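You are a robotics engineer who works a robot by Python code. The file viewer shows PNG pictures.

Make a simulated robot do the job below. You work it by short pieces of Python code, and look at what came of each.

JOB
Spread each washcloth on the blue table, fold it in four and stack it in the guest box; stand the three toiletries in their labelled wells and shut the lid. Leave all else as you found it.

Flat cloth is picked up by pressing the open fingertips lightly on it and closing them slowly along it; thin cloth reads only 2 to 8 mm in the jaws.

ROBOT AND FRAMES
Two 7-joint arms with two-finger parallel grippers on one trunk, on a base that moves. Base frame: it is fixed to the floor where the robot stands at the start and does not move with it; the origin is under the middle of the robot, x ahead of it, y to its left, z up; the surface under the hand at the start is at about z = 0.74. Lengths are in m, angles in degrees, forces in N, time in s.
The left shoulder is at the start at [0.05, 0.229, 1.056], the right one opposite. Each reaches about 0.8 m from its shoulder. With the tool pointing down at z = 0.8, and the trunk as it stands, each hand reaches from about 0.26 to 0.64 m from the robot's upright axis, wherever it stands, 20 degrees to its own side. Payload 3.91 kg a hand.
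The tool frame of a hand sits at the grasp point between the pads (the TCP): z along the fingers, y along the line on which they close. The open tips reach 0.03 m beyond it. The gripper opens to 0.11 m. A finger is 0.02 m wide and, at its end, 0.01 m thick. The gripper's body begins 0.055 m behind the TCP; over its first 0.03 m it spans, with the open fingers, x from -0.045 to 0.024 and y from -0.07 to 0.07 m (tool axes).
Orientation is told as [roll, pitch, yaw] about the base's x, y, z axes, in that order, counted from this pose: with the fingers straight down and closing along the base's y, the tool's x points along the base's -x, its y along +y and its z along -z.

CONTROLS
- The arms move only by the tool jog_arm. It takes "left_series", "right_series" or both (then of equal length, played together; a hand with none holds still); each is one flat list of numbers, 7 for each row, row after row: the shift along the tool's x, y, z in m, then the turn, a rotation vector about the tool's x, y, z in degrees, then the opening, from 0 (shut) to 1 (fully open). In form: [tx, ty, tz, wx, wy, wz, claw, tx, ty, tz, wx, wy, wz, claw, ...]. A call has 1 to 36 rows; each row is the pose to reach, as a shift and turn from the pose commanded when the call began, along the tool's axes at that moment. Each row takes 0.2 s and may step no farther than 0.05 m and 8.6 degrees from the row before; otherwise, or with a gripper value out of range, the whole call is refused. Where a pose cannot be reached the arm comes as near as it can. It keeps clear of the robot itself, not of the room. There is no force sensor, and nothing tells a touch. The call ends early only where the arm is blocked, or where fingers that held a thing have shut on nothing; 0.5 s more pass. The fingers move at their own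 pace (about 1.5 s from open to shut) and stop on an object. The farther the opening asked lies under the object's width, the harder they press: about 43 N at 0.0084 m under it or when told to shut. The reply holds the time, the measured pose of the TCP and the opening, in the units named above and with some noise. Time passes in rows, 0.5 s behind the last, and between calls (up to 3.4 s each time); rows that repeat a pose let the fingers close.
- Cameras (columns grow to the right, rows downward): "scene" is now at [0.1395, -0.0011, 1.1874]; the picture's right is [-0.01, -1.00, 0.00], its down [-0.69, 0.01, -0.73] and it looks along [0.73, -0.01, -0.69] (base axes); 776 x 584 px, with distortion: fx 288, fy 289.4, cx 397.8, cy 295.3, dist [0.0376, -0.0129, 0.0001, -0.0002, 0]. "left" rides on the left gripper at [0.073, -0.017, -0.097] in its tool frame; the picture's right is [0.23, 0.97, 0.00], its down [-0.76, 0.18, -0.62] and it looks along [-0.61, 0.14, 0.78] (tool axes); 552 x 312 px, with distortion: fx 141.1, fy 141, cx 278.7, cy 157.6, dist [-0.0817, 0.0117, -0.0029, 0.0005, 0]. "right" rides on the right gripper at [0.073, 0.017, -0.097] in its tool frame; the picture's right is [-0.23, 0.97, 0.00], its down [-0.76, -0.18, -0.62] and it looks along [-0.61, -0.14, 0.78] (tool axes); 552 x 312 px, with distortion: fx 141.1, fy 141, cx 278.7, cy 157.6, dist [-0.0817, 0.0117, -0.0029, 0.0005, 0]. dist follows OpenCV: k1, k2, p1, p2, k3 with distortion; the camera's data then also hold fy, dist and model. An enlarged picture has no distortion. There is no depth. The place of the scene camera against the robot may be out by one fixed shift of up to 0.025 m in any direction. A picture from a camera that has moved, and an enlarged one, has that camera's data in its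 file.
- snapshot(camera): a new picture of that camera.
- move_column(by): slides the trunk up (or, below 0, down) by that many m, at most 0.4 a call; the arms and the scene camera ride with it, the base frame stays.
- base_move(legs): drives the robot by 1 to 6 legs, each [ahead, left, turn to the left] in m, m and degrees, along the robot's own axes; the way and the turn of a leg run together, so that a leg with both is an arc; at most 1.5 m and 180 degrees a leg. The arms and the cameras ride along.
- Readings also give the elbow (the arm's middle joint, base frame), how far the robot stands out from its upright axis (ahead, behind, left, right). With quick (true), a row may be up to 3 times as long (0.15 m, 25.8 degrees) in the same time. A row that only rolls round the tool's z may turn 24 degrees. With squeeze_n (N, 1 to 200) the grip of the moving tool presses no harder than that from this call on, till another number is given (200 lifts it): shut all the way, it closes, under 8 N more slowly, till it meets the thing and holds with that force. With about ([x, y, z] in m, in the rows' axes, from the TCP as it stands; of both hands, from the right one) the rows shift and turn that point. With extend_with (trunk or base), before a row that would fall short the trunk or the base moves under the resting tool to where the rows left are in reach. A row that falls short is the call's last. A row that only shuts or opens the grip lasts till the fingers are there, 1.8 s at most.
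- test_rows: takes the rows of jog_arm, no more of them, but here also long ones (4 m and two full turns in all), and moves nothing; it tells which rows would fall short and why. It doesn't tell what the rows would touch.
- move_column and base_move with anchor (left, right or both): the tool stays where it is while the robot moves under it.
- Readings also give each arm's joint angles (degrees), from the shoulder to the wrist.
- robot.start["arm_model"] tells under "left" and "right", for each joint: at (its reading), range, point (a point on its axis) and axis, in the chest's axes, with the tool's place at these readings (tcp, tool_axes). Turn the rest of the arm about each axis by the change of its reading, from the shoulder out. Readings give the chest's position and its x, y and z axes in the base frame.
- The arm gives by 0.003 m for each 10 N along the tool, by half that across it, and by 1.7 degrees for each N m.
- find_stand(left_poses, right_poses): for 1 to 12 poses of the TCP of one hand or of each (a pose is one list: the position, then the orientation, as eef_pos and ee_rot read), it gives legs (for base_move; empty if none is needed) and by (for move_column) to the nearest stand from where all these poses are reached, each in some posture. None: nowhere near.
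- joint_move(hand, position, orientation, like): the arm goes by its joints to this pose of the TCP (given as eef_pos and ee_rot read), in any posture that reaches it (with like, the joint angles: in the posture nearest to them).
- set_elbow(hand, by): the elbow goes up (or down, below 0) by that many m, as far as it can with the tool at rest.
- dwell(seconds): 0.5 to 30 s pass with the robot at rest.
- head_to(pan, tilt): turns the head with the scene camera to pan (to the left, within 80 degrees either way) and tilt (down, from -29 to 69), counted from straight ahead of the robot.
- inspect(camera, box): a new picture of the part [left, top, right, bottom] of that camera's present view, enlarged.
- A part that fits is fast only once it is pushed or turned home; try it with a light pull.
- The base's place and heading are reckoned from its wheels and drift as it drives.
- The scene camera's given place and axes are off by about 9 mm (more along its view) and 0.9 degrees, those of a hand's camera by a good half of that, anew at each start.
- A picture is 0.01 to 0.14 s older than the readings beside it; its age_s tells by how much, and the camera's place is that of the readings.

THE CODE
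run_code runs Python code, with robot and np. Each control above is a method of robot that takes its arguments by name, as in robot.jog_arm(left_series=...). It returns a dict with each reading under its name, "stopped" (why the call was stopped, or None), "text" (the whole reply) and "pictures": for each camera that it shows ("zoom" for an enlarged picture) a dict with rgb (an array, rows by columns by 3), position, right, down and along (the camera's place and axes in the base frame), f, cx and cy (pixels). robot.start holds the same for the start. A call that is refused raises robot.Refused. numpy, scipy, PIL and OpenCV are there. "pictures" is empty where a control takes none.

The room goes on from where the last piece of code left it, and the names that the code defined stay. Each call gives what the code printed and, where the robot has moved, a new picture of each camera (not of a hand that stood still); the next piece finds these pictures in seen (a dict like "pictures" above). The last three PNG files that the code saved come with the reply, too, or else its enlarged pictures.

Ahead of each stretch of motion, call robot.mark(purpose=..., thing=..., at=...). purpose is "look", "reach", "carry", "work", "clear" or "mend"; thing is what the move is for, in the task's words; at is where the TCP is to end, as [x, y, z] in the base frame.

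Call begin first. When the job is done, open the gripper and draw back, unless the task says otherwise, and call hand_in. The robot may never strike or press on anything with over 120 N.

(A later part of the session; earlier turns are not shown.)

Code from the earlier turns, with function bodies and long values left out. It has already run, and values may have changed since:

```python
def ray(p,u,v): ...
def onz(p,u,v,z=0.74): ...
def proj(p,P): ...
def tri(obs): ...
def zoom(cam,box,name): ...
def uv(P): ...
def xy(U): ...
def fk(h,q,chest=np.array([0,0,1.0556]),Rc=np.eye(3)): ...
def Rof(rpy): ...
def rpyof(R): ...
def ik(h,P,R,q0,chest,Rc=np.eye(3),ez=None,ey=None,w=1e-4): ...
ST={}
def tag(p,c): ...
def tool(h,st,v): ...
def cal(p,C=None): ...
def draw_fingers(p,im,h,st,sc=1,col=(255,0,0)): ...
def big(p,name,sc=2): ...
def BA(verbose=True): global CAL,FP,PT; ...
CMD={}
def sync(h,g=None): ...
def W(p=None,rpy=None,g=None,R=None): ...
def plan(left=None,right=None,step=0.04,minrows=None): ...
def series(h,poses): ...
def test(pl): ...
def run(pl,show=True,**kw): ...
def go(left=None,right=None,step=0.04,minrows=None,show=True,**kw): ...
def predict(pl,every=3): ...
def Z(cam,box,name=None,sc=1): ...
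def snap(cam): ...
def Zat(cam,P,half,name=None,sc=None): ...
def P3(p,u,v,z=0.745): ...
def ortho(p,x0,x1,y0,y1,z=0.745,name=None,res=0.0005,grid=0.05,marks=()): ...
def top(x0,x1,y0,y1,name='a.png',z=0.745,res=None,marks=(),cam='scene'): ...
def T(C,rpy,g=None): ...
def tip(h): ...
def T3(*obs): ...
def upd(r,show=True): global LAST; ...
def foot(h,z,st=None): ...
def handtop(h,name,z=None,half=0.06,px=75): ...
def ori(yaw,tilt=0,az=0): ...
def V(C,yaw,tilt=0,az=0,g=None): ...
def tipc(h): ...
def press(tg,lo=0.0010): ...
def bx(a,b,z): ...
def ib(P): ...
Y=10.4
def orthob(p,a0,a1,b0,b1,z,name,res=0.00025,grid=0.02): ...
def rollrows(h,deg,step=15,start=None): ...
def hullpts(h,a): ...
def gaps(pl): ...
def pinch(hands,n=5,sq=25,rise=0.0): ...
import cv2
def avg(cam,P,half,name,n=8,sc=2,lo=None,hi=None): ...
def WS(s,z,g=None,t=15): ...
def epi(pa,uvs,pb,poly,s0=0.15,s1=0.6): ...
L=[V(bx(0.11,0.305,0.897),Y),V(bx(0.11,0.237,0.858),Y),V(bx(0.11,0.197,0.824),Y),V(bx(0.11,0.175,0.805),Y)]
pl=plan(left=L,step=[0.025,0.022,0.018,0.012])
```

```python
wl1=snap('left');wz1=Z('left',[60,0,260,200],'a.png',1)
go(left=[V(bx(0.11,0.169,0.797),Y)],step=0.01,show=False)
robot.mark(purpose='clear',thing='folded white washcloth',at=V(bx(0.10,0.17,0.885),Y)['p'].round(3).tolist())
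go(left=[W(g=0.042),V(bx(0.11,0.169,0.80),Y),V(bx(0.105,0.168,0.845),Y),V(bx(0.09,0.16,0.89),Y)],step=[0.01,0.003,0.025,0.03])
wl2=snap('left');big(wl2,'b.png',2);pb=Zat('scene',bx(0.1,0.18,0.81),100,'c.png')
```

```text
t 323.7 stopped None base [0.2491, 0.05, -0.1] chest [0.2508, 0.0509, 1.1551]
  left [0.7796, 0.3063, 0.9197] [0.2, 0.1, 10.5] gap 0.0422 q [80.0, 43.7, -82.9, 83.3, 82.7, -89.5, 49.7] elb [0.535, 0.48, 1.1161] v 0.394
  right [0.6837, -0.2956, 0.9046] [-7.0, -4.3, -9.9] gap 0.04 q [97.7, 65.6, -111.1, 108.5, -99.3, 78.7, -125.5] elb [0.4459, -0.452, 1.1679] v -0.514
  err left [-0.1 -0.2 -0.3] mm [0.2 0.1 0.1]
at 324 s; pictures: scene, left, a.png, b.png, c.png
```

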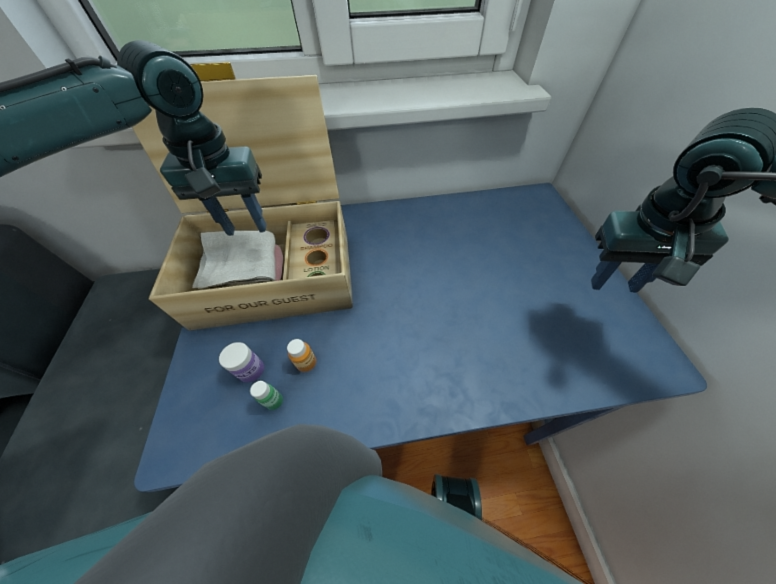

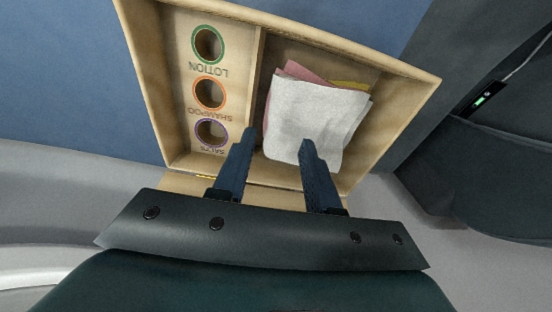

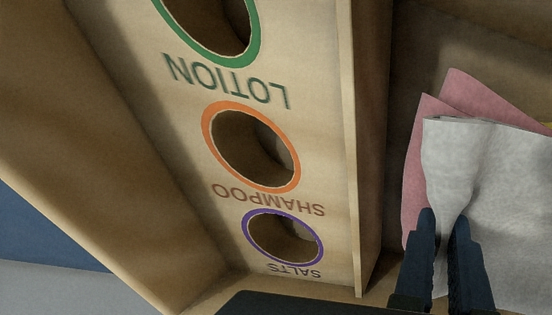

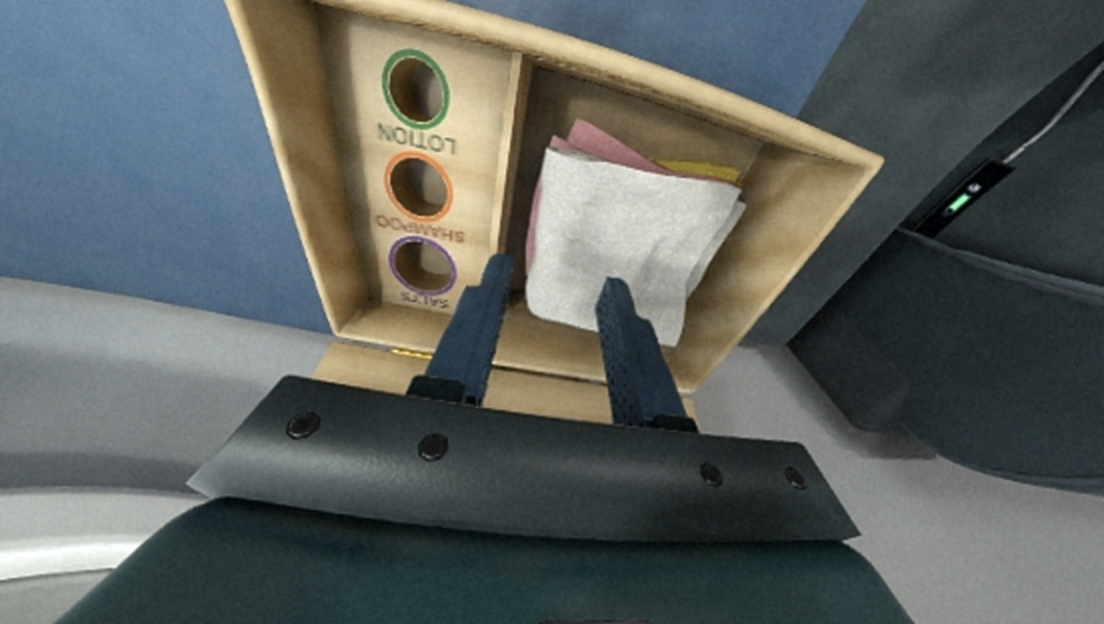

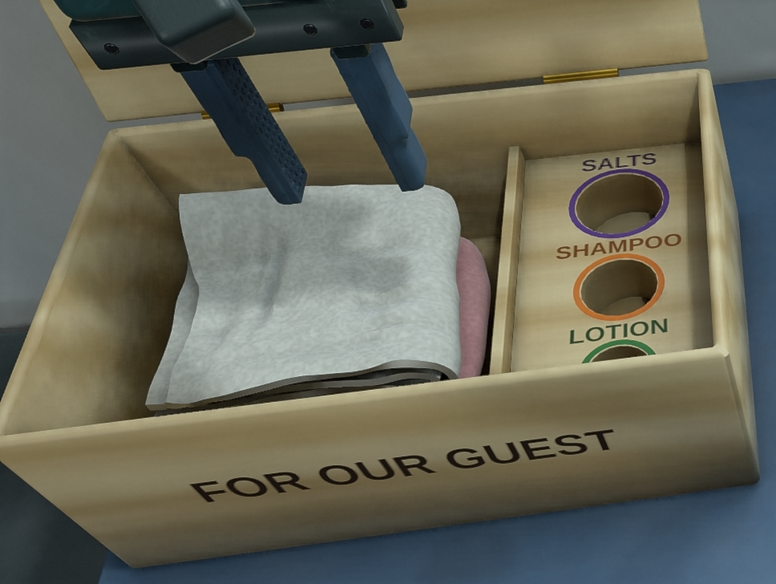

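```python
wz2=Zat('left',bx(0.09,0.06,0.802),130,'a.png');ws2=Zat('scene',bx(0.11,0.06,0.802),42,'b.png');wc=Zat('left',bx(0.11,0.22,0.80),120,'c.png')
def ringpx(p,hue,tol=14,smin=90):
    hsv=cv2.cvtColor(p['rgb'],cv2.COLOR_RGB2HSV).astype(int);d=np.abs((hsv[...,0]-hue+90)%180-90)
    m=((d<tol)&(hsv[...,1]>smin)&(hsv[...,2]>50)).astype(np.uint8)
    n,lab,st,cen=cv2.connectedComponentsWithStats(m);i=1+np.argmax(st[1:,2]*st[1:,3]*(st[1:,4]>60));v,u=np.nonzero(lab==i);return u,v
def circ(P):
    A=np.c_[2*P[:,0],2*P[:,1],np.ones(len(P))];s=np.linalg.lstsq(A,(P[:,:2]**2).sum(1),rcond=None)[0];r=np.sqrt(s[2]+s[0]**2+s[1]**2);d=np.linalg.norm(P[:,:2]-s[:2],axis=1);return s[:2],r,np.percentile(d,[2,98])
for nm,hue,tol,sm in(('salts',132,18,70),('shampoo',12,4,165),('lotion',66,22,70)):
    for tagn,p in(('L1',wz1),('L2',wz2),('S',ws2)):
        try:
            u,v=ringpx(p,hue,tol,sm);k=np.linspace(0,len(u)-1,300).astype(int)
            out=[]
            for z in(0.797,0.802,0.807):
                P=np.array([P3(p,a,b,z) for a,b in zip(u[k],v[k])]);c,r,dd=circ(P);out.append((c.round(4).tolist(),round(r,4)))
            print(nm,tagn,len(u),out,dd.round(4))
        except Exception as e: print(nm,tagn,e)
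```

```text
salts L1 507 [([0.8686, 0.2166], np.float64(0.0276)), ([0.8629, 0.2198], np.float64(0.0265)), ([0.8572, 0.2231], np.float64(0.0253))] [0.024  0.0264]
salts L2 412 [([0.867, 0.2187], np.float64(0.0271)), ([0.8633, 0.2201], np.float64(0.0265)), ([0.8595, 0.2215], np.float64(0.0258))] [0.0247 0.0268]
salts S 6425 [([0.8698, 0.224], np.float64(0.0268)), ([0.8645, 0.2218], np.float64(0.0265)), ([0.8591, 0.2197], np.float64(0.0262))] [0.0247 0.0276]
shampoo L1 662 [([0.8018, 0.2051], np.float64(0.0231)), ([0.7988, 0.2088], np.float64(0.0221)), ([0.7959, 0.2125], np.float64(0.0212))] [0.0199 0.0223]
shampoo L2 203 [([0.8015, 0.2072], np.float64(0.0227)), ([0.7993, 0.2089], np.float64(0.0222)), ([0.7972, 0.2106], np.float64(0.0216))] [0.0207 0.0225]
shampoo S 6242 [([0.8053, 0.2121], np.float64(0.0227)), ([0.8007, 0.2101], np.float64(0.0225)), ([0.7961, 0.2081], np.float64(0.0222))] [0.0207 0.0236]
lotion L1 1432 [([0.7436, 0.195], np.float64(0.0189)), ([0.7431, 0.1991], np.float64(0.0181)), ([0.7425, 0.2032], np.float64(0.0174))] [0.0158 0.0187]
lotion L2 1331 [([0.7438, 0.1968], np.float64(0.0188)), ([0.7431, 0.1988], np.float64(0.0184)), ([0.7423, 0.2007], np.float64(0.0179))] [0.0164 0.0193]
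lotion S 2449 [([0.7493, 0.2018], np.float64(0.0177)), ([0.7453, 0.1999], np.float64(0.0175)), ([0.7413, 0.198], np.float64(0.0173))] [0.0155 0.0189]
at 324 s; pictures: a.png, b.png, c.png
```

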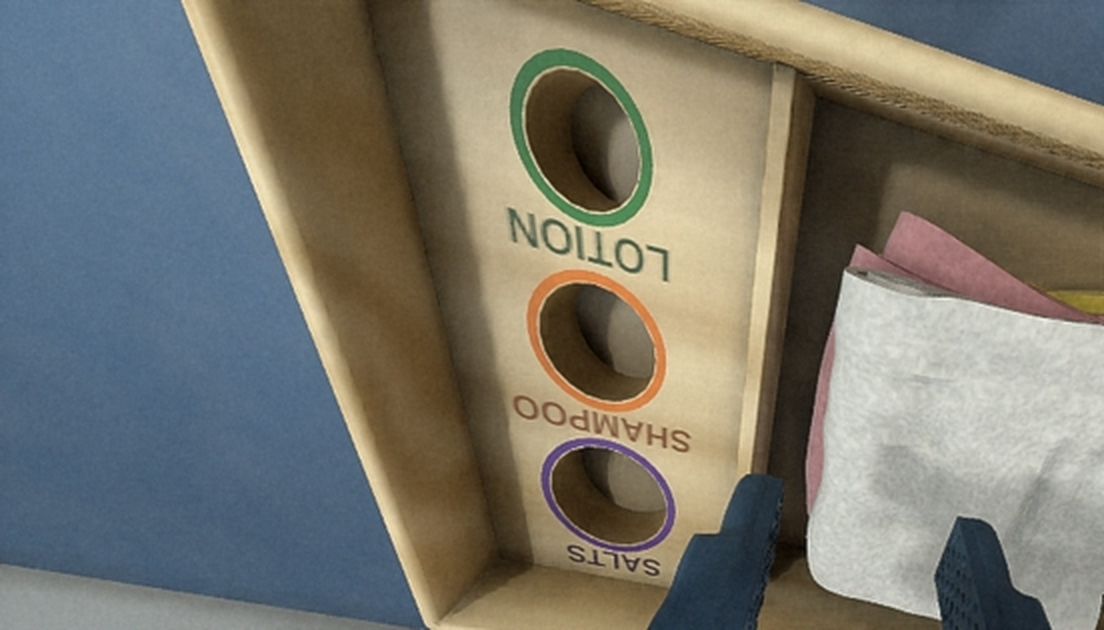

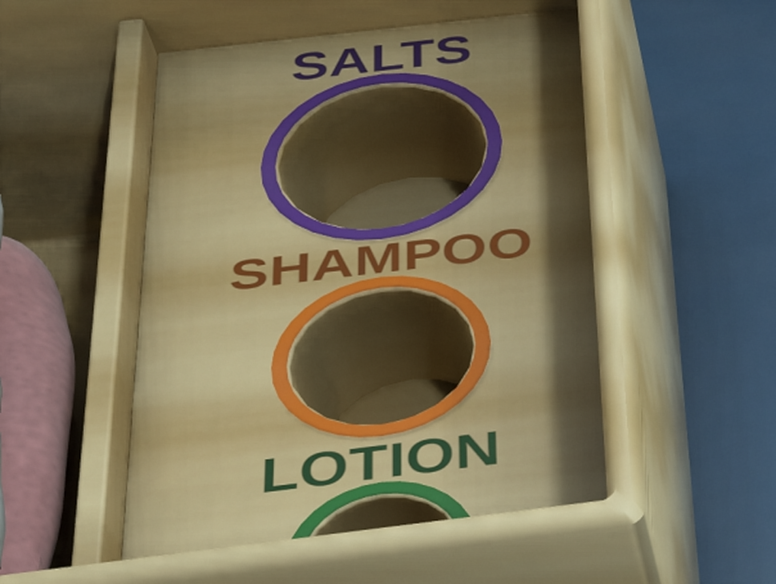

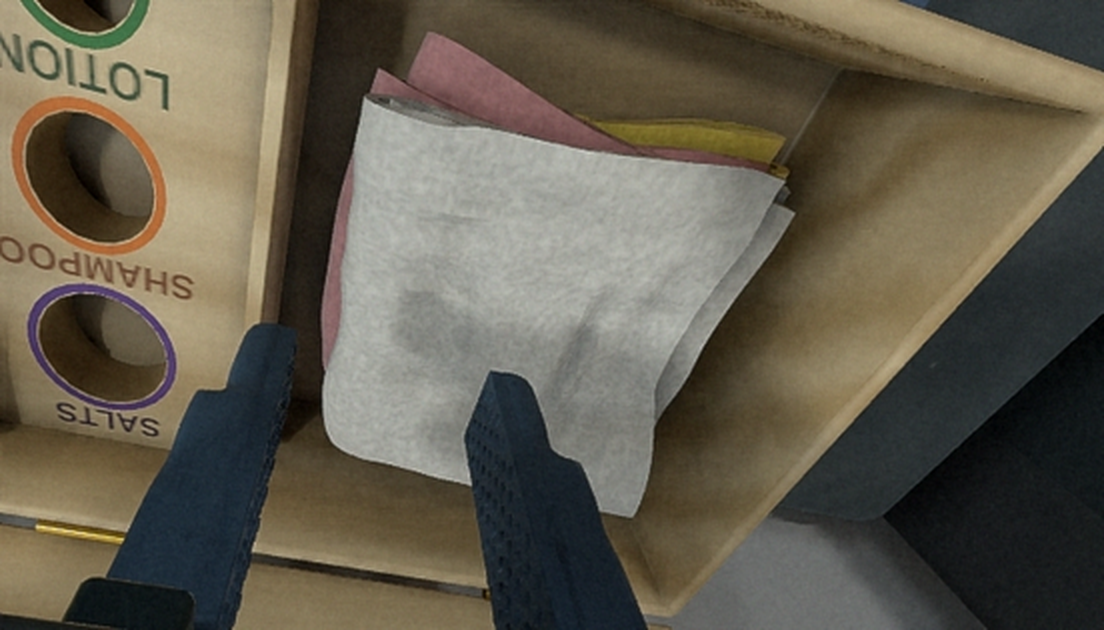

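```python
WELL=dict(salts=np.array([0.8631,0.2200]),shampoo=np.array([0.7990,0.2089]),lotion=np.array([0.7431,0.1989]))
def rad(p,pts,c,z): return np.array([np.linalg.norm(P3(p,u,v,z)[:2]-c) for u,v in pts]).round(4)
print('lotion lip',rad(wz2,np.array([(527,110),(560,69),(638,150),(605,211),(545,175)])/2,WELL['lotion'],0.802))
print('shampoo lip',rad(wz2,np.array([(540,320),(580,283),(654,355),(615,400)])/2,WELL['shampoo'],0.802))
print('salts lip',rad(wz2,np.array([(552,480),(595,446),(665,510),(625,545)])/2,WELL['salts'],0.802))
for z in(0.78,0.775,0.77,0.765,0.76):
    print(z,rad(wz2,np.array([(590,90),(575,115),(574,140),(585,172),(603,196)])/2,WELL['lotion'],z),rad(wz2,np.array([(582,300),(579,325),(595,355),(620,372)])/2,WELL['shampoo'],z),rad(wz2,np.array([(584,460),(598,490),(625,507)])/2,WELL['salts'],z),rad(ws2,[(340,207),(380,184),(420,178)],WELL['salts']+[0.0014,0.0018],z))
X,e=T3((pb,180,194),(wc,635/2,517/2));print('far-left',X,ib(X),e)
X,e=T3((pb,167,402),(wc,783/2,180/2));print('near-left top',X,ib(X),e)
X,e=T3((pb,146,404),(wc,795/2,211/2));print('near-left 2nd',X,ib(X),e)
X,e=T3((pb,457,372),(wc,365/2,96/2));print('near-right',X,ib(X),e)
```

```text
lotion lip [0.0154 0.0159 0.016  0.016  0.0156]
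shampoo lip [0.0195 0.0194 0.0198 0.0202]
salts lip [0.0232 0.0242 0.0241 0.0249]
0.78 [0.0136 0.0119 0.0118 0.0127 0.0148] [0.0154 0.0158 0.0163 0.0171] [0.019  0.018  0.0184] [0.0168 0.015  0.0152]
0.775 [0.0144 0.0137 0.0139 0.0146 0.016 ] [0.0168 0.0183 0.0191 0.0193] [0.0211 0.0218 0.0221] [0.0208 0.0206 0.0204]
0.77 [0.0155 0.0156 0.0161 0.0166 0.0174] [0.0185 0.0208 0.0219 0.0216] [0.0235 0.0257 0.0258] [0.0254 0.0262 0.0257]
0.765 [0.0167 0.0176 0.0182 0.0185 0.0189] [0.0203 0.0234 0.0247 0.024 ] [0.0263 0.0296 0.0297] [0.0303 0.0318 0.0312]
0.76 [0.018  0.0195 0.0203 0.0205 0.0205] [0.0223 0.0261 0.0276 0.0265] [0.0293 0.0335 0.0335] [0.0355 0.0375 0.0367]
far-left [0.8277 0.4367 0.838 ] [0.1607 0.2794 0.838 ] [0.0005, 0.0005]
near-left top [0.7084 0.4046 0.8169] [0.0375 0.2693 0.8169] [0.0001, 0.0001]
near-left 2nd [0.7136 0.4219 0.8078] [0.0458 0.2854 0.8078] [0.0, 0.0]
near-right [0.7417 0.2814 0.8007] [0.0481 0.1422 0.8007] [0.0006, 0.0006]
at 324 s; pictures: none, as the robot has not moved
```

```python
pb=Zat('scene',[0.57,0.25,0.775],55,'a.png')
for nm in('salts','shampoo','lotion'):
    pl=plan(left=[W([*WELL[nm],0.93],[0,0,Y]),W([*WELL[nm],0.835],[0,0,Y])],step=0.05);test(pl);predict(pl,20)
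```

```text
7 rows: every row is in reach
left 6 [0.863 0.22  0.835] [ 75.  16. -85.  44.  80. -80.  39.] e0.000 [0.595 0.344 1.08 ] v0.250
6 rows: every row is in reach
left 5 [0.799 0.209 0.835] [ 73.  27. -87.  71.  77. -81.  55.] e0.000 [0.574 0.403 1.075] v0.311
7 rows: every row is in reach
left 6 [0.743 0.199 0.835] [ 72.  33. -88.  87.  75. -82.  66.] e0.000 [0.559 0.432 1.072] v0.342
at 324 s; pictures: scene, a.png
```

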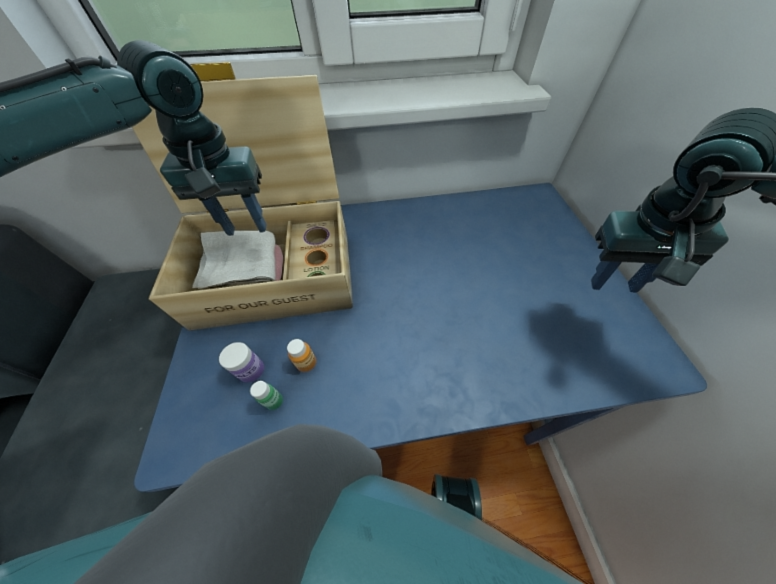

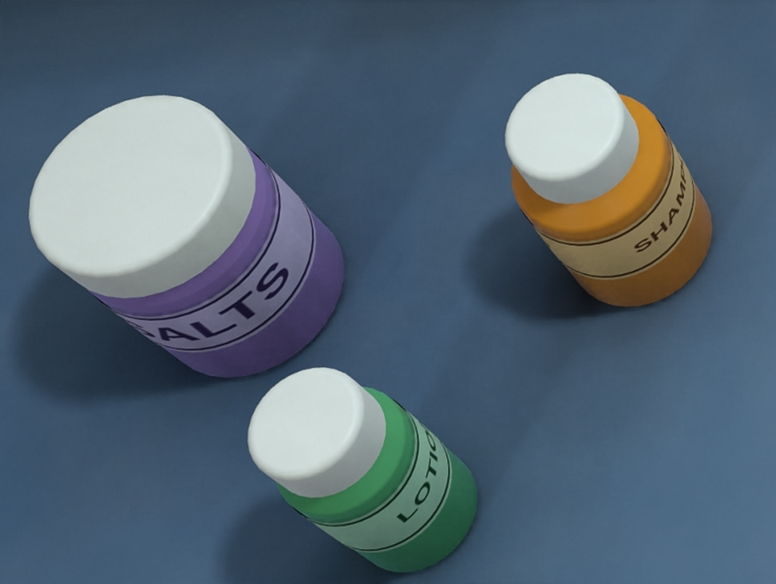

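```python
BOT=dict(salts=np.array([0.585,0.300]),shampoo=np.array([0.600,0.205]),lotion=np.array([0.530,0.245]))
robot.mark(purpose='reach',thing='salts',at=[0.585,0.300,0.807])
go(left=[V([0.70,0.305,0.897],Y,g=0.062),V([0.61,0.301,0.872],Y),V([*BOT['salts'],0.828],Y)],step=[0.04,0.04,0.025])
pa=Zat('left',[*BOT['salts'],0.79],70,'a.png');h0=snap('left')
```

```text
t 325.9 stopped None base [0.2491, 0.05, -0.1] chest [0.2508, 0.0507, 1.1544]
  left [0.5847, 0.2992, 0.857] [0.2, 0.2, 10.5] gap 0.0622 q [68.0, 65.6, -88.4, 127.7, 71.5, -81.3, 73.8] elb [0.4358, 0.554, 1.1001] v 0.482
  right [0.6837, -0.2957, 0.9046] [-7.0, -4.3, -9.9] gap 0.04 q [97.8, 65.6, -111.1, 108.5, -99.2, 78.8, -125.5] elb [0.4461, -0.453, 1.167] v -0.515
  err left [-0.3 -0.8 -1. ] mm [0.2 0.2 0.1]
at 326 s; pictures: scene, left, a.png
```

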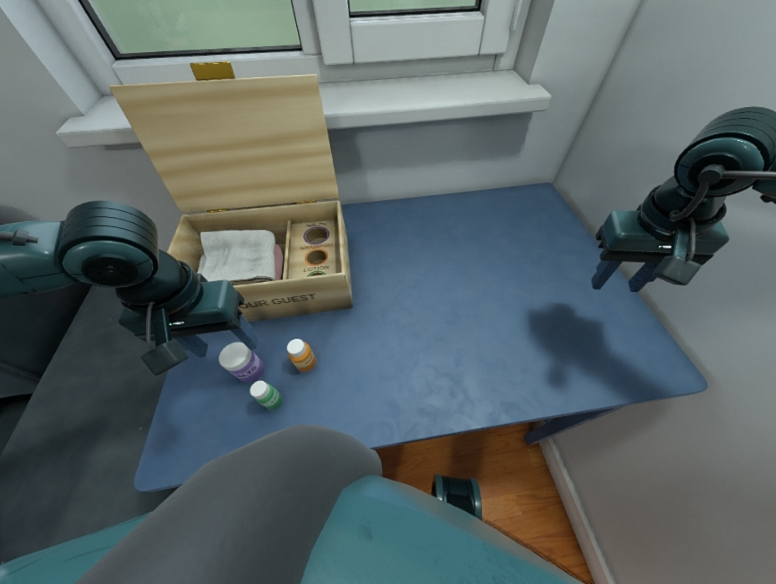

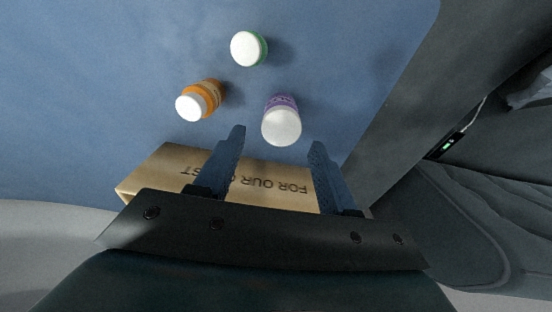

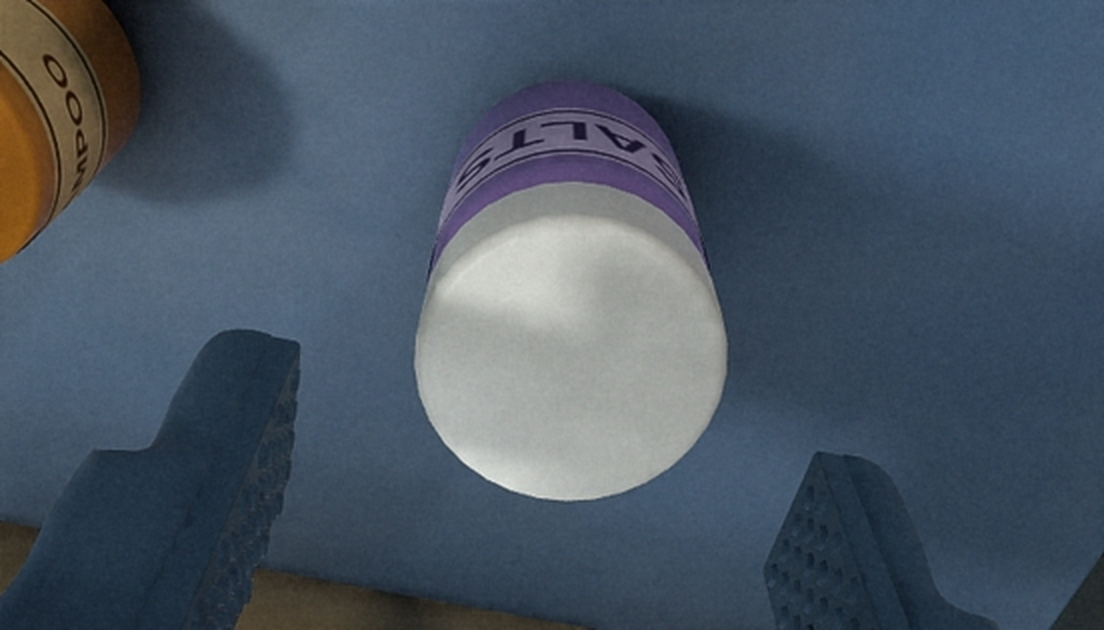

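```python
def fitc(p,pts,z,sc=2):
    P=np.array([P3(p,u/sc,v/sc,z) for u,v in pts]);c,r,dd=circ(P);return c.round(4),round(float(r),4),dd.round(4)
cap=[(415,355),(425,415),(470,472),(520,494),(570,500),(630,488),(690,448),(720,395),(727,345),(712,285),(660,233),(575,213),(490,232),(435,283)]
for z in(0.799,0.803,0.807): print(z,fitc(pa,cap,z))
foot_=[(462,145),(485,113),(520,89),(570,80),(615,88),(650,112),(675,148)]
print(fitc(pa,foot_,0.7435))
print(tipc('left'))
```

```text
0.799 (array([0.5859, 0.3028]), 0.0234, array([0.0229, 0.0239]))
0.803 (array([0.584 , 0.3019]), 0.0227, array([0.0222, 0.0232]))
0.807 (array([0.5821, 0.301 ]), 0.022, array([0.0216, 0.0225]))
(array([0.5819, 0.301 ]), 0.0218, array([0.0217, 0.0219]))
[0.5846 0.2993 0.827 ]
at 326 s; pictures: none, as the robot has not moved
```

```python
BOT['salts']=np.array([0.583,0.3015])
go(left=[V([*BOT['salts'],0.7785],Y)],step=0.025,show=False)
go(left=[W(g=0)],squeeze_n=15)
pa=Zat('left',[*BOT['salts'],0.785],80,'a.png');print(tipc('left'))
```

```text
t 328.7 stopped None base [0.2491, 0.05, -0.1] chest [0.2508, 0.0507, 1.1544]
  left [0.5831, 0.3007, 0.8079] [0.2, 0.2, 10.5] gap 0.0429 q [62.2, 63.7, -91.2, 123.5, 64.8, -75.8, 73.6] elb [0.437, 0.5489, 1.0807] v 0.476
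  right [0.6837, -0.2956, 0.9046] [-7.0, -4.3, -9.9] gap 0.04 q [97.8, 65.6, -111.1, 108.5, -99.2, 78.8, -125.5] elb [0.4461, -0.453, 1.167] v -0.515
  err left [ 0.1 -0.8 -0.6] mm [0.2 0.2 0.1]
[0.583  0.3008 0.7779]
at 329 s; pictures: scene, left, a.png
```

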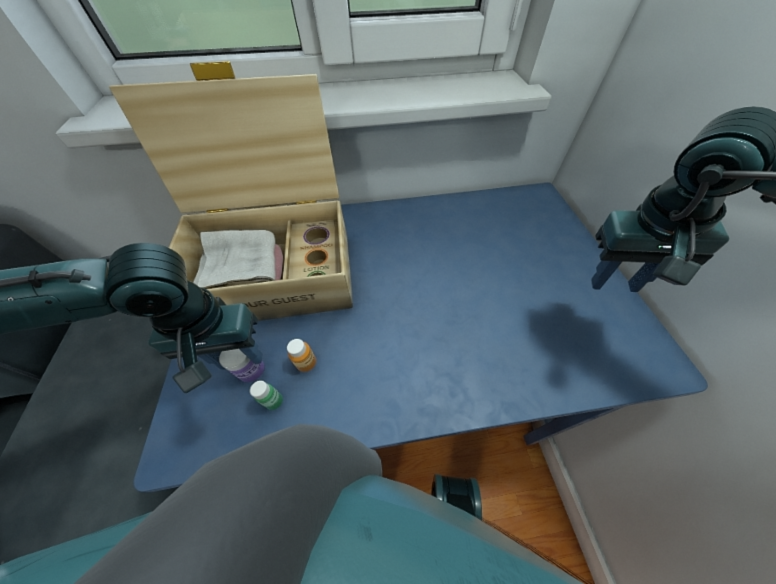

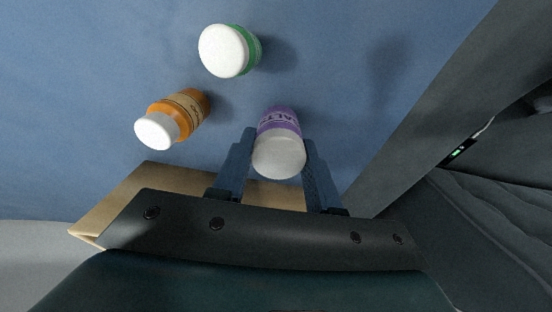

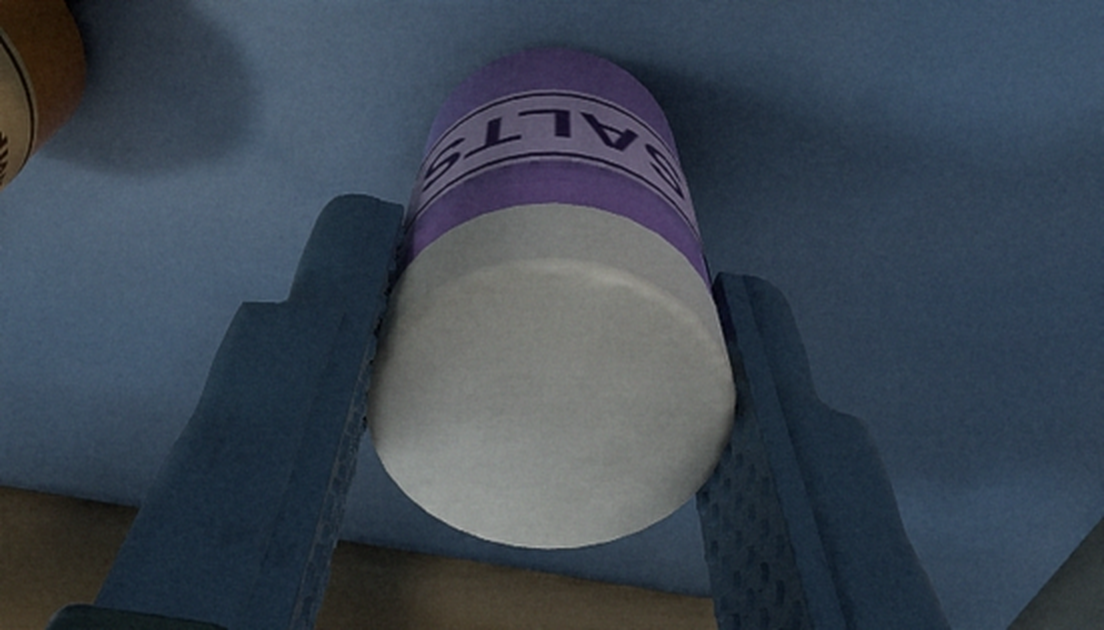

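```python
fS=[(432,130),(455,90),(500,58),(550,47),(600,58),(645,92),(672,135)]
c,r,dd=fitc(pa,fS,0.7435);print(c,r,dd,'offset',c-tipc('left')[:2])
cap=[(370,400),(380,455),(420,505),(480,538),(550,548),(620,535),(690,490),(728,435),(735,390)]
print(fitc(pa,cap,0.803))
w=WELL['salts']
robot.mark(purpose='carry',thing='salts',at=[*w.round(3),0.838])
go(left=[V([0.585,0.301,0.83],Y),V([0.645,0.283,0.905],Y),V([0.76,0.25,0.915],Y),V([0.85,0.223,0.895],Y),V([*w,0.852],Y)],step=[0.025,0.04,0.04,0.035,0.018])
pa2=Zat('left',[*w,0.815],80,'a.png');pb=Zat('scene',[*w,0.815],30,'b.png');print(tipc('left'))
```

```text
[0.5813 0.2997] 0.0211 [0.0208 0.0213] offset [-0.0017 -0.0011]
(array([0.5862, 0.302 ]), 0.0226, array([0.0219, 0.0232]))
t 332.3 stopped None base [0.2491, 0.05, -0.1] chest [0.2509, 0.0507, 1.1545]
  left [0.863, 0.2189, 0.8803] [0.3, 0.1, 10.4] gap 0.0429 q [78.7, 17.4, -83.1, 48.6, 79.5, -85.7, 41.2] elb [0.5972, 0.354, 1.0981] v 0.260
  right [0.6838, -0.2956, 0.9045] [-7.0, -4.3, -9.9] gap 0.04 q [97.8, 65.6, -111.1, 108.5, -99.2, 78.8, -125.5] elb [0.4461, -0.453, 1.167] v -0.515
  err left [-0.1 -1.1 -1.7] mm [ 0.3  0.2 -0. ]
[0.8629 0.219  0.8503]
at 332 s; pictures: scene, left, a.png, b.png
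```

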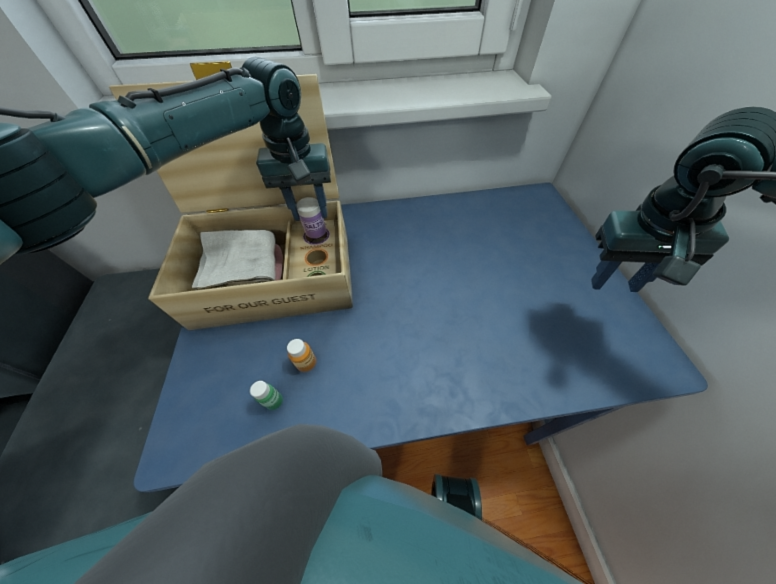

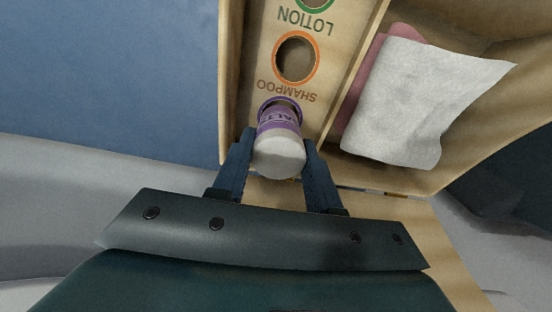

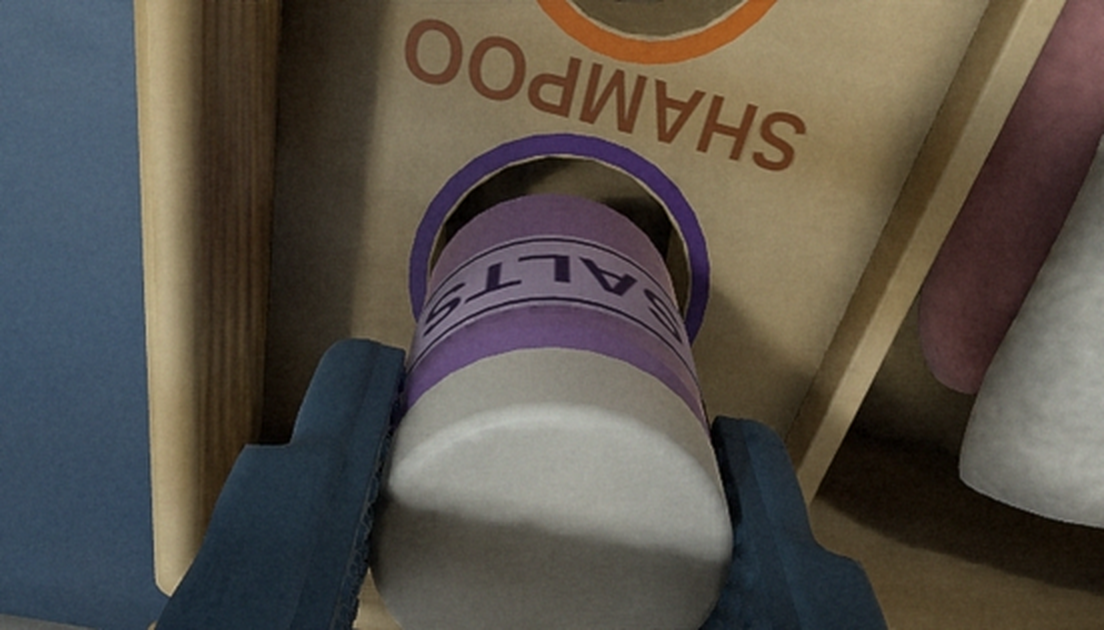

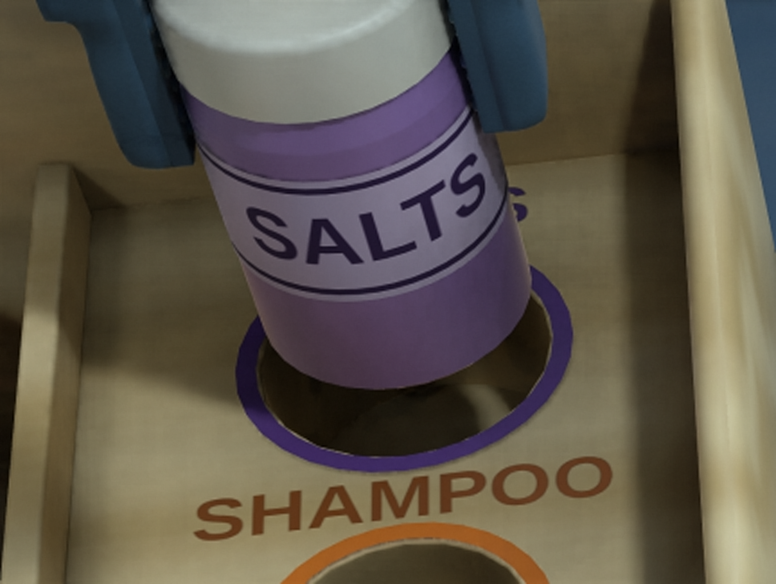

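```python
from scipy.optimize import least_squares
def fitr(p,pts,z,r,c0,sc=2):
    P=np.array([P3(p,u/sc,v/sc,z) for u,v in pts])[:,:2];s=least_squares(lambda c:np.linalg.norm(P-c,axis=1)-r,c0);return s.x.round(4),np.abs(s.fun).max().round(4)
ringL=[(409,272),(418,222),(447,178),(497,145),(555,133),(612,141),(663,170),(697,218),(709,272),(703,320)]
ringS=[(236,385),(246,340),(252,428),(300,460),(370,471),(450,459),(520,425),(562,375),(572,330),(560,292)]
footL=[(433,268),(452,238),(490,208),(545,195),(600,204),(645,235),(668,272)]
footS=[(272,352),(300,375),(370,388),(440,378),(495,350),(525,315)]
hl=fitc(pa2,ringL,0.802);hs=fitc(pb,ringS,0.802,1);print(hl,hs)
for z in(0.8135,0.8155,0.8175):
    a=fitr(pa2,footL,z,0.0218,w);b=fitr(pb,footS,z,0.0218,w,1);print(z,a,b,'off L',a[0]-hl[0],'off S',b[0]-hs[0],fitc(pa2,footL,z)[1],fitc(pb,footS,z,1)[1])
```

```text
(array([0.862 , 0.2201]), 0.0278, array([0.0276, 0.028 ])) (array([0.8643, 0.2217]), 0.028, array([0.0275, 0.0285]))
0.8135 (array([0.8629, 0.2187]), np.float64(0.0001)) (array([0.865 , 0.2205]), np.float64(0.0006)) off L [ 0.0009 -0.0014] off S [ 0.0007 -0.0012] 0.022 0.0231
0.8155 (array([0.8624, 0.2185]), np.float64(0.0001)) (array([0.8629, 0.2197]), np.float64(0.0005)) off L [ 0.0004 -0.0016] off S [-0.0014 -0.002 ] 0.0217 0.023
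0.8175 (array([0.8618, 0.2183]), np.float64(0.0002)) (array([0.8608, 0.2188]), np.float64(0.0005)) off L [-0.0002 -0.0018] off S [-0.0035 -0.0029] 0.0215 0.0229
at 332 s; pictures: none, as the robot has not moved
```

```python
def insert(c,ztip,zmid=0.022):
    e0=ST['left_eef_pos'][2]-CMD['left']['p'][2]
    go(left=[V([*c,ztip+0.036],Y),V([*c,ztip+zmid],Y)],step=0.008,show=False)
    e=ST['left_eef_pos'][2]-CMD['left']['p'][2];print('entered',tipc('left').round(4),round(e*1000,1),'free',round(e0*1000,1))
    if e>0.0015: return False
    go(left=[V([*c,ztip+0.002],Y)],step=0.010,show=False)
    e=ST['left_eef_pos'][2]-CMD['left']['p'][2];print('down',tipc('left').round(4),round(e*1000,1));return True
cS=w+[-0.0008,0.0014]
print(insert(cS,0.8080))
pa2=Zat('left',[*w,0.805],80,'a.png');pb=Zat('scene',[*w,0.815],30,'b.png')
```

```text
entered [0.8625 0.2205 0.8287] -1.3 free -1.7
down [0.8629 0.2213 0.8109] 0.9
True
at 334 s; pictures: scene, left, a.png, b.png
```

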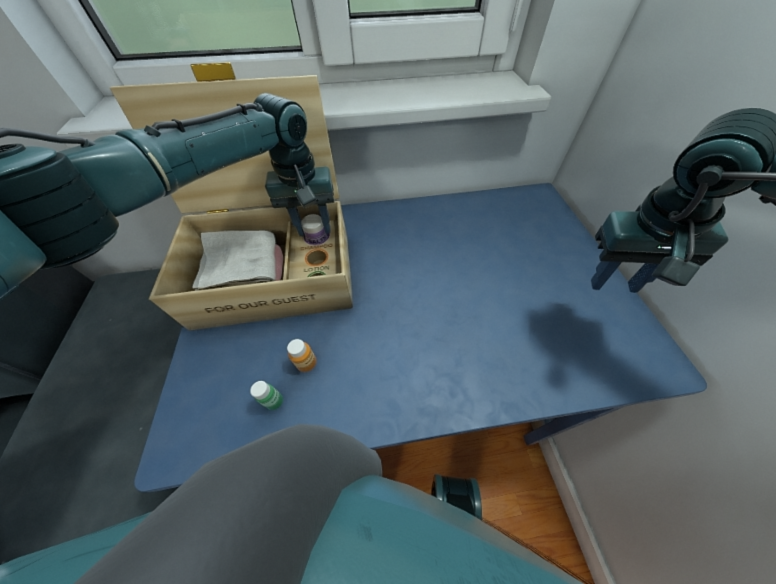

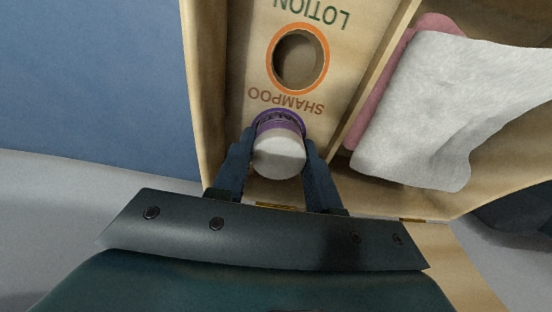

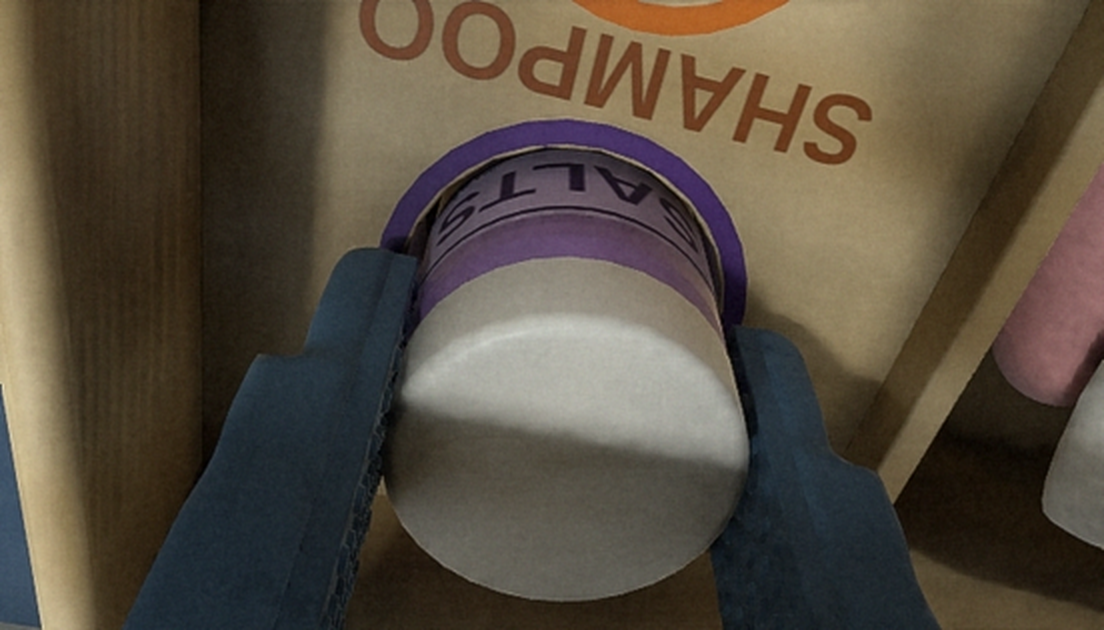

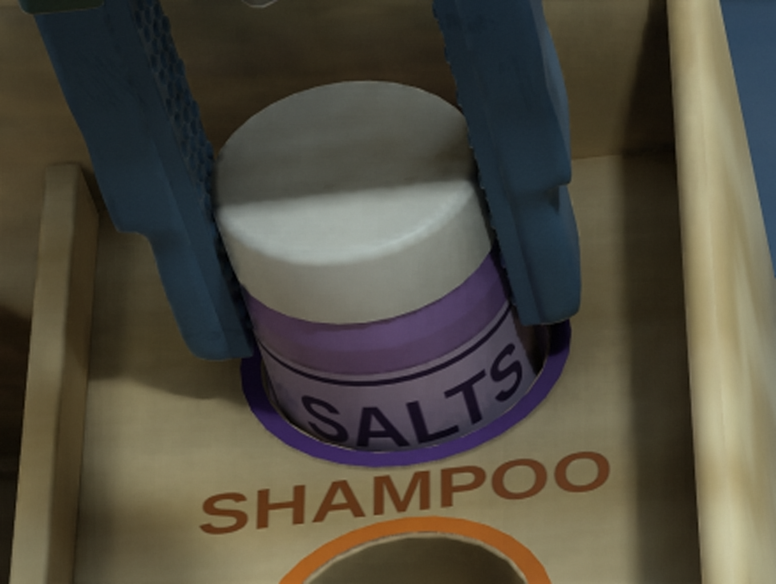

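```python
robot.mark(purpose='clear',thing='salts',at=[*cS.round(3),0.89])
go(left=[W(g=0.054)],show=False)
s=BOT['shampoo']
robot.mark(purpose='reach',thing='shampoo',at=[*s.round(3),0.807])
go(left=[V([*cS,0.852],Y),V([0.82,0.217,0.888],Y),V([0.70,0.21,0.893],Y),V([0.62,0.206,0.872],Y),V([*s,0.832],Y)],step=[0.022,0.035,0.045,0.04,0.025])
pa=Zat('left',[*s,0.79],60,'a.png');pb=Zat('scene',[*w,0.815],40,'b.png');print(tipc('left'))
```

```text
t 337.6 stopped None base [0.2491, 0.05, -0.1] chest [0.2508, 0.0507, 1.1563]
  left [0.5997, 0.2047, 0.8613] [0.1, 0.2, 10.5] gap 0.0538 q [69.6, 46.5, -88.8, 122.9, 71.0, -86.4, 87.3] elb [0.5141, 0.4907, 1.0768] v 0.407
  right [0.6837, -0.2956, 0.9046] [-7.0, -4.3, -9.9] gap 0.04 q [97.6, 65.5, -111.2, 108.5, -99.4, 78.5, -125.4] elb [0.4471, -0.452, 1.168] v -0.514
  err left [-0.3 -0.3 -0.7] mm [0.1 0.2 0.1]
[0.5996 0.2047 0.8313]
at 338 s; pictures: scene, left, a.png, b.png
```

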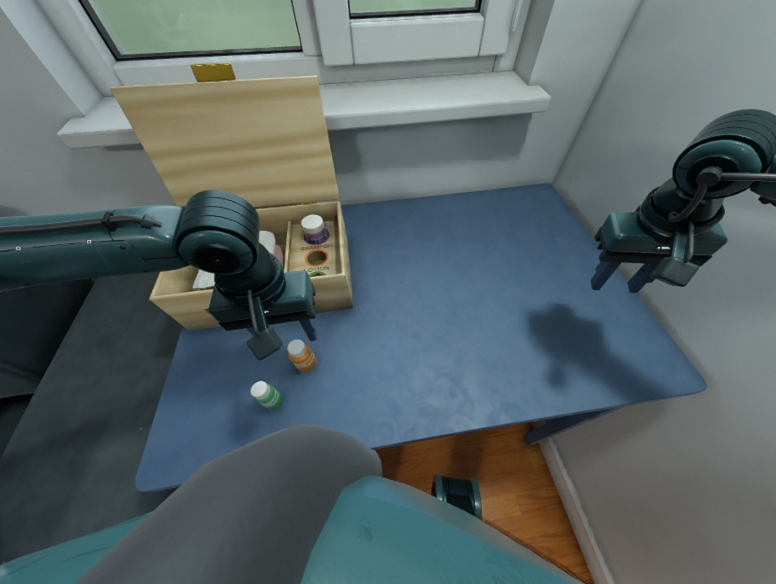

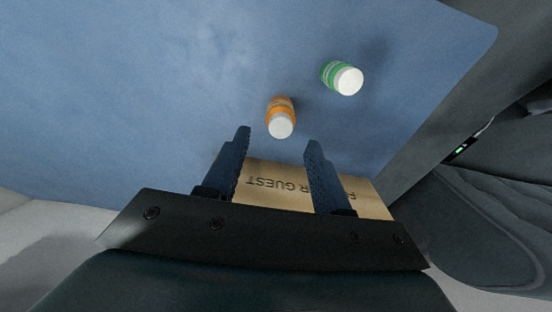

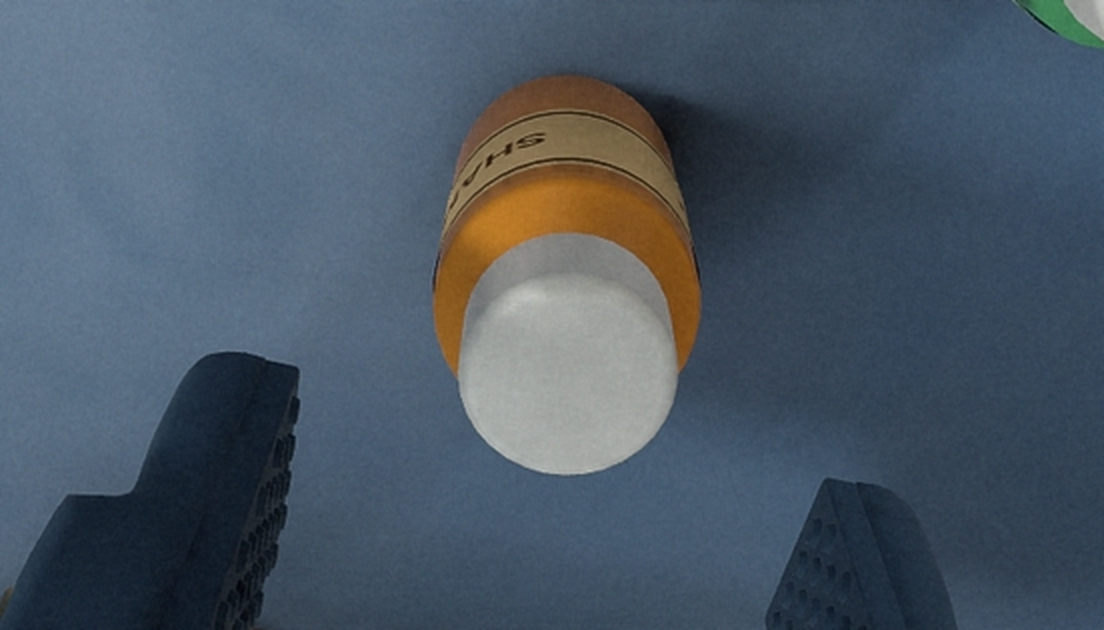

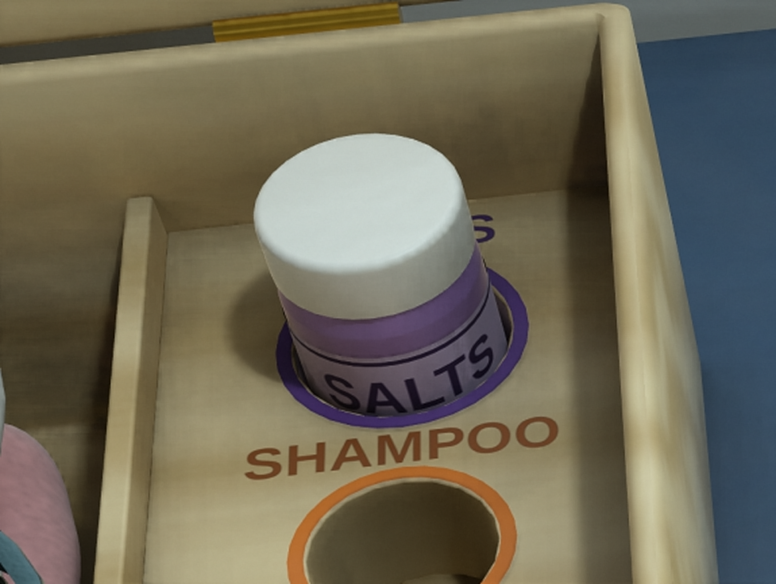

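```python
f=[(466,145),(487,108),(520,85),(567,74),(610,82),(645,108),(668,148)]
cf,r,dd=fitc(pa,f,0.7430);print(cf,r,dd)
cap=[(459,378),(470,420),(505,458),(565,474),(625,460),(665,422),(678,378)]
for z in(0.803,0.807,0.811):print(z,fitc(pa,cap,z))
for z in(0.778,0.782,0.786,0.79):print(z,rad(pa,np.array([(433,295),(455,225),(510,180),(570,166),(640,188),(700,295)])/2,cf,z))
```

```text
[0.5971 0.2058] 0.0171 [0.017  0.0173]
0.803 (array([0.6   , 0.2071]), 0.0137, array([0.0136, 0.0138]))
0.807 (array([0.5982, 0.2063]), 0.0133, array([0.0132, 0.0134]))
0.811 (array([0.5963, 0.2054]), 0.0129, array([0.0128, 0.0131]))
0.778 [0.0191 0.0168 0.0152 0.0149 0.0154 0.0189]
0.782 [0.0185 0.0172 0.0163 0.0163 0.0164 0.0182]
0.786 [0.018  0.0177 0.0175 0.0176 0.0174 0.0177]
0.79 [0.0177 0.0184 0.0187 0.0189 0.0185 0.0174]
at 338 s; pictures: none, as the robot has not moved
```

```python
s=BOT['shampoo']=np.array([0.5982,0.2066])
go(left=[V([*s,0.7752],Y)],step=0.025,show=False)
go(left=[W(g=0)],squeeze_n=15);zg=tipc('left')[2];print(tipc('left'))
assert 0.030<ST['left_finger_gap']<0.040
w=WELL['shampoo'];c=w+[-0.0008,0.0012]
robot.mark(purpose='carry',thing='shampoo',at=[*w.round(3),0.838])
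go(left=[V([0.60,0.2066,0.83],Y),V([0.645,0.207,0.895],Y),V([0.72,0.208,0.908],Y),V([0.787,0.2095,0.89],Y),V([*c,0.848],Y)],step=[0.025,0.04,0.04,0.03,0.018])
pa2=Zat('left',[*w,0.815],70,'a.png');pb=Zat('scene',[*w,0.815],30,'b.png');print(tipc('left'))
```

```text
t 340.6 stopped None base [0.2491, 0.05, -0.1] chest [0.2508, 0.0506, 1.1558]
  left [0.5984, 0.2062, 0.8048] [0.0, 0.2, 10.4] gap 0.0342 q [64.7, 45.4, -93.5, 118.4, 64.0, -80.0, 86.1] elb [0.5091, 0.487, 1.0559] v 0.404
  right [0.6837, -0.2957, 0.9046] [-7.0, -4.3, -9.9] gap 0.04 q [97.6, 65.5, -111.2, 108.5, -99.3, 78.6, -125.4] elb [0.446, -0.452, 1.168] v -0.514
  err left [ 0.2 -0.4 -0.4] mm [-0.   0.2 -0. ]
[0.5983 0.2062 0.7748]
t 343.7 stopped None base [0.2491, 0.05, -0.1] chest [0.251, 0.0506, 1.1547]
  left [0.7987, 0.2099, 0.8768] [0.0, 0.1, 10.3] gap 0.0341 q [77.0, 28.3, -85.0, 74.1, 79.5, -85.8, 55.9] elb [0.5761, 0.41, 1.0927] v 0.318
  right [0.6838, -0.2956, 0.9046] [-7.0, -4.3, -9.9] gap 0.04 q [97.8, 65.6, -111.1, 108.5, -99.2, 78.7, -125.5] elb [0.4459, -0.4531, 1.1672] v -0.515
  err left [ 0.5 -0.2 -1.2] mm [-0.   0.1 -0.1]
[0.7986 0.2099 0.8468]
at 344 s; pictures: scene, left, a.png, b.png
```

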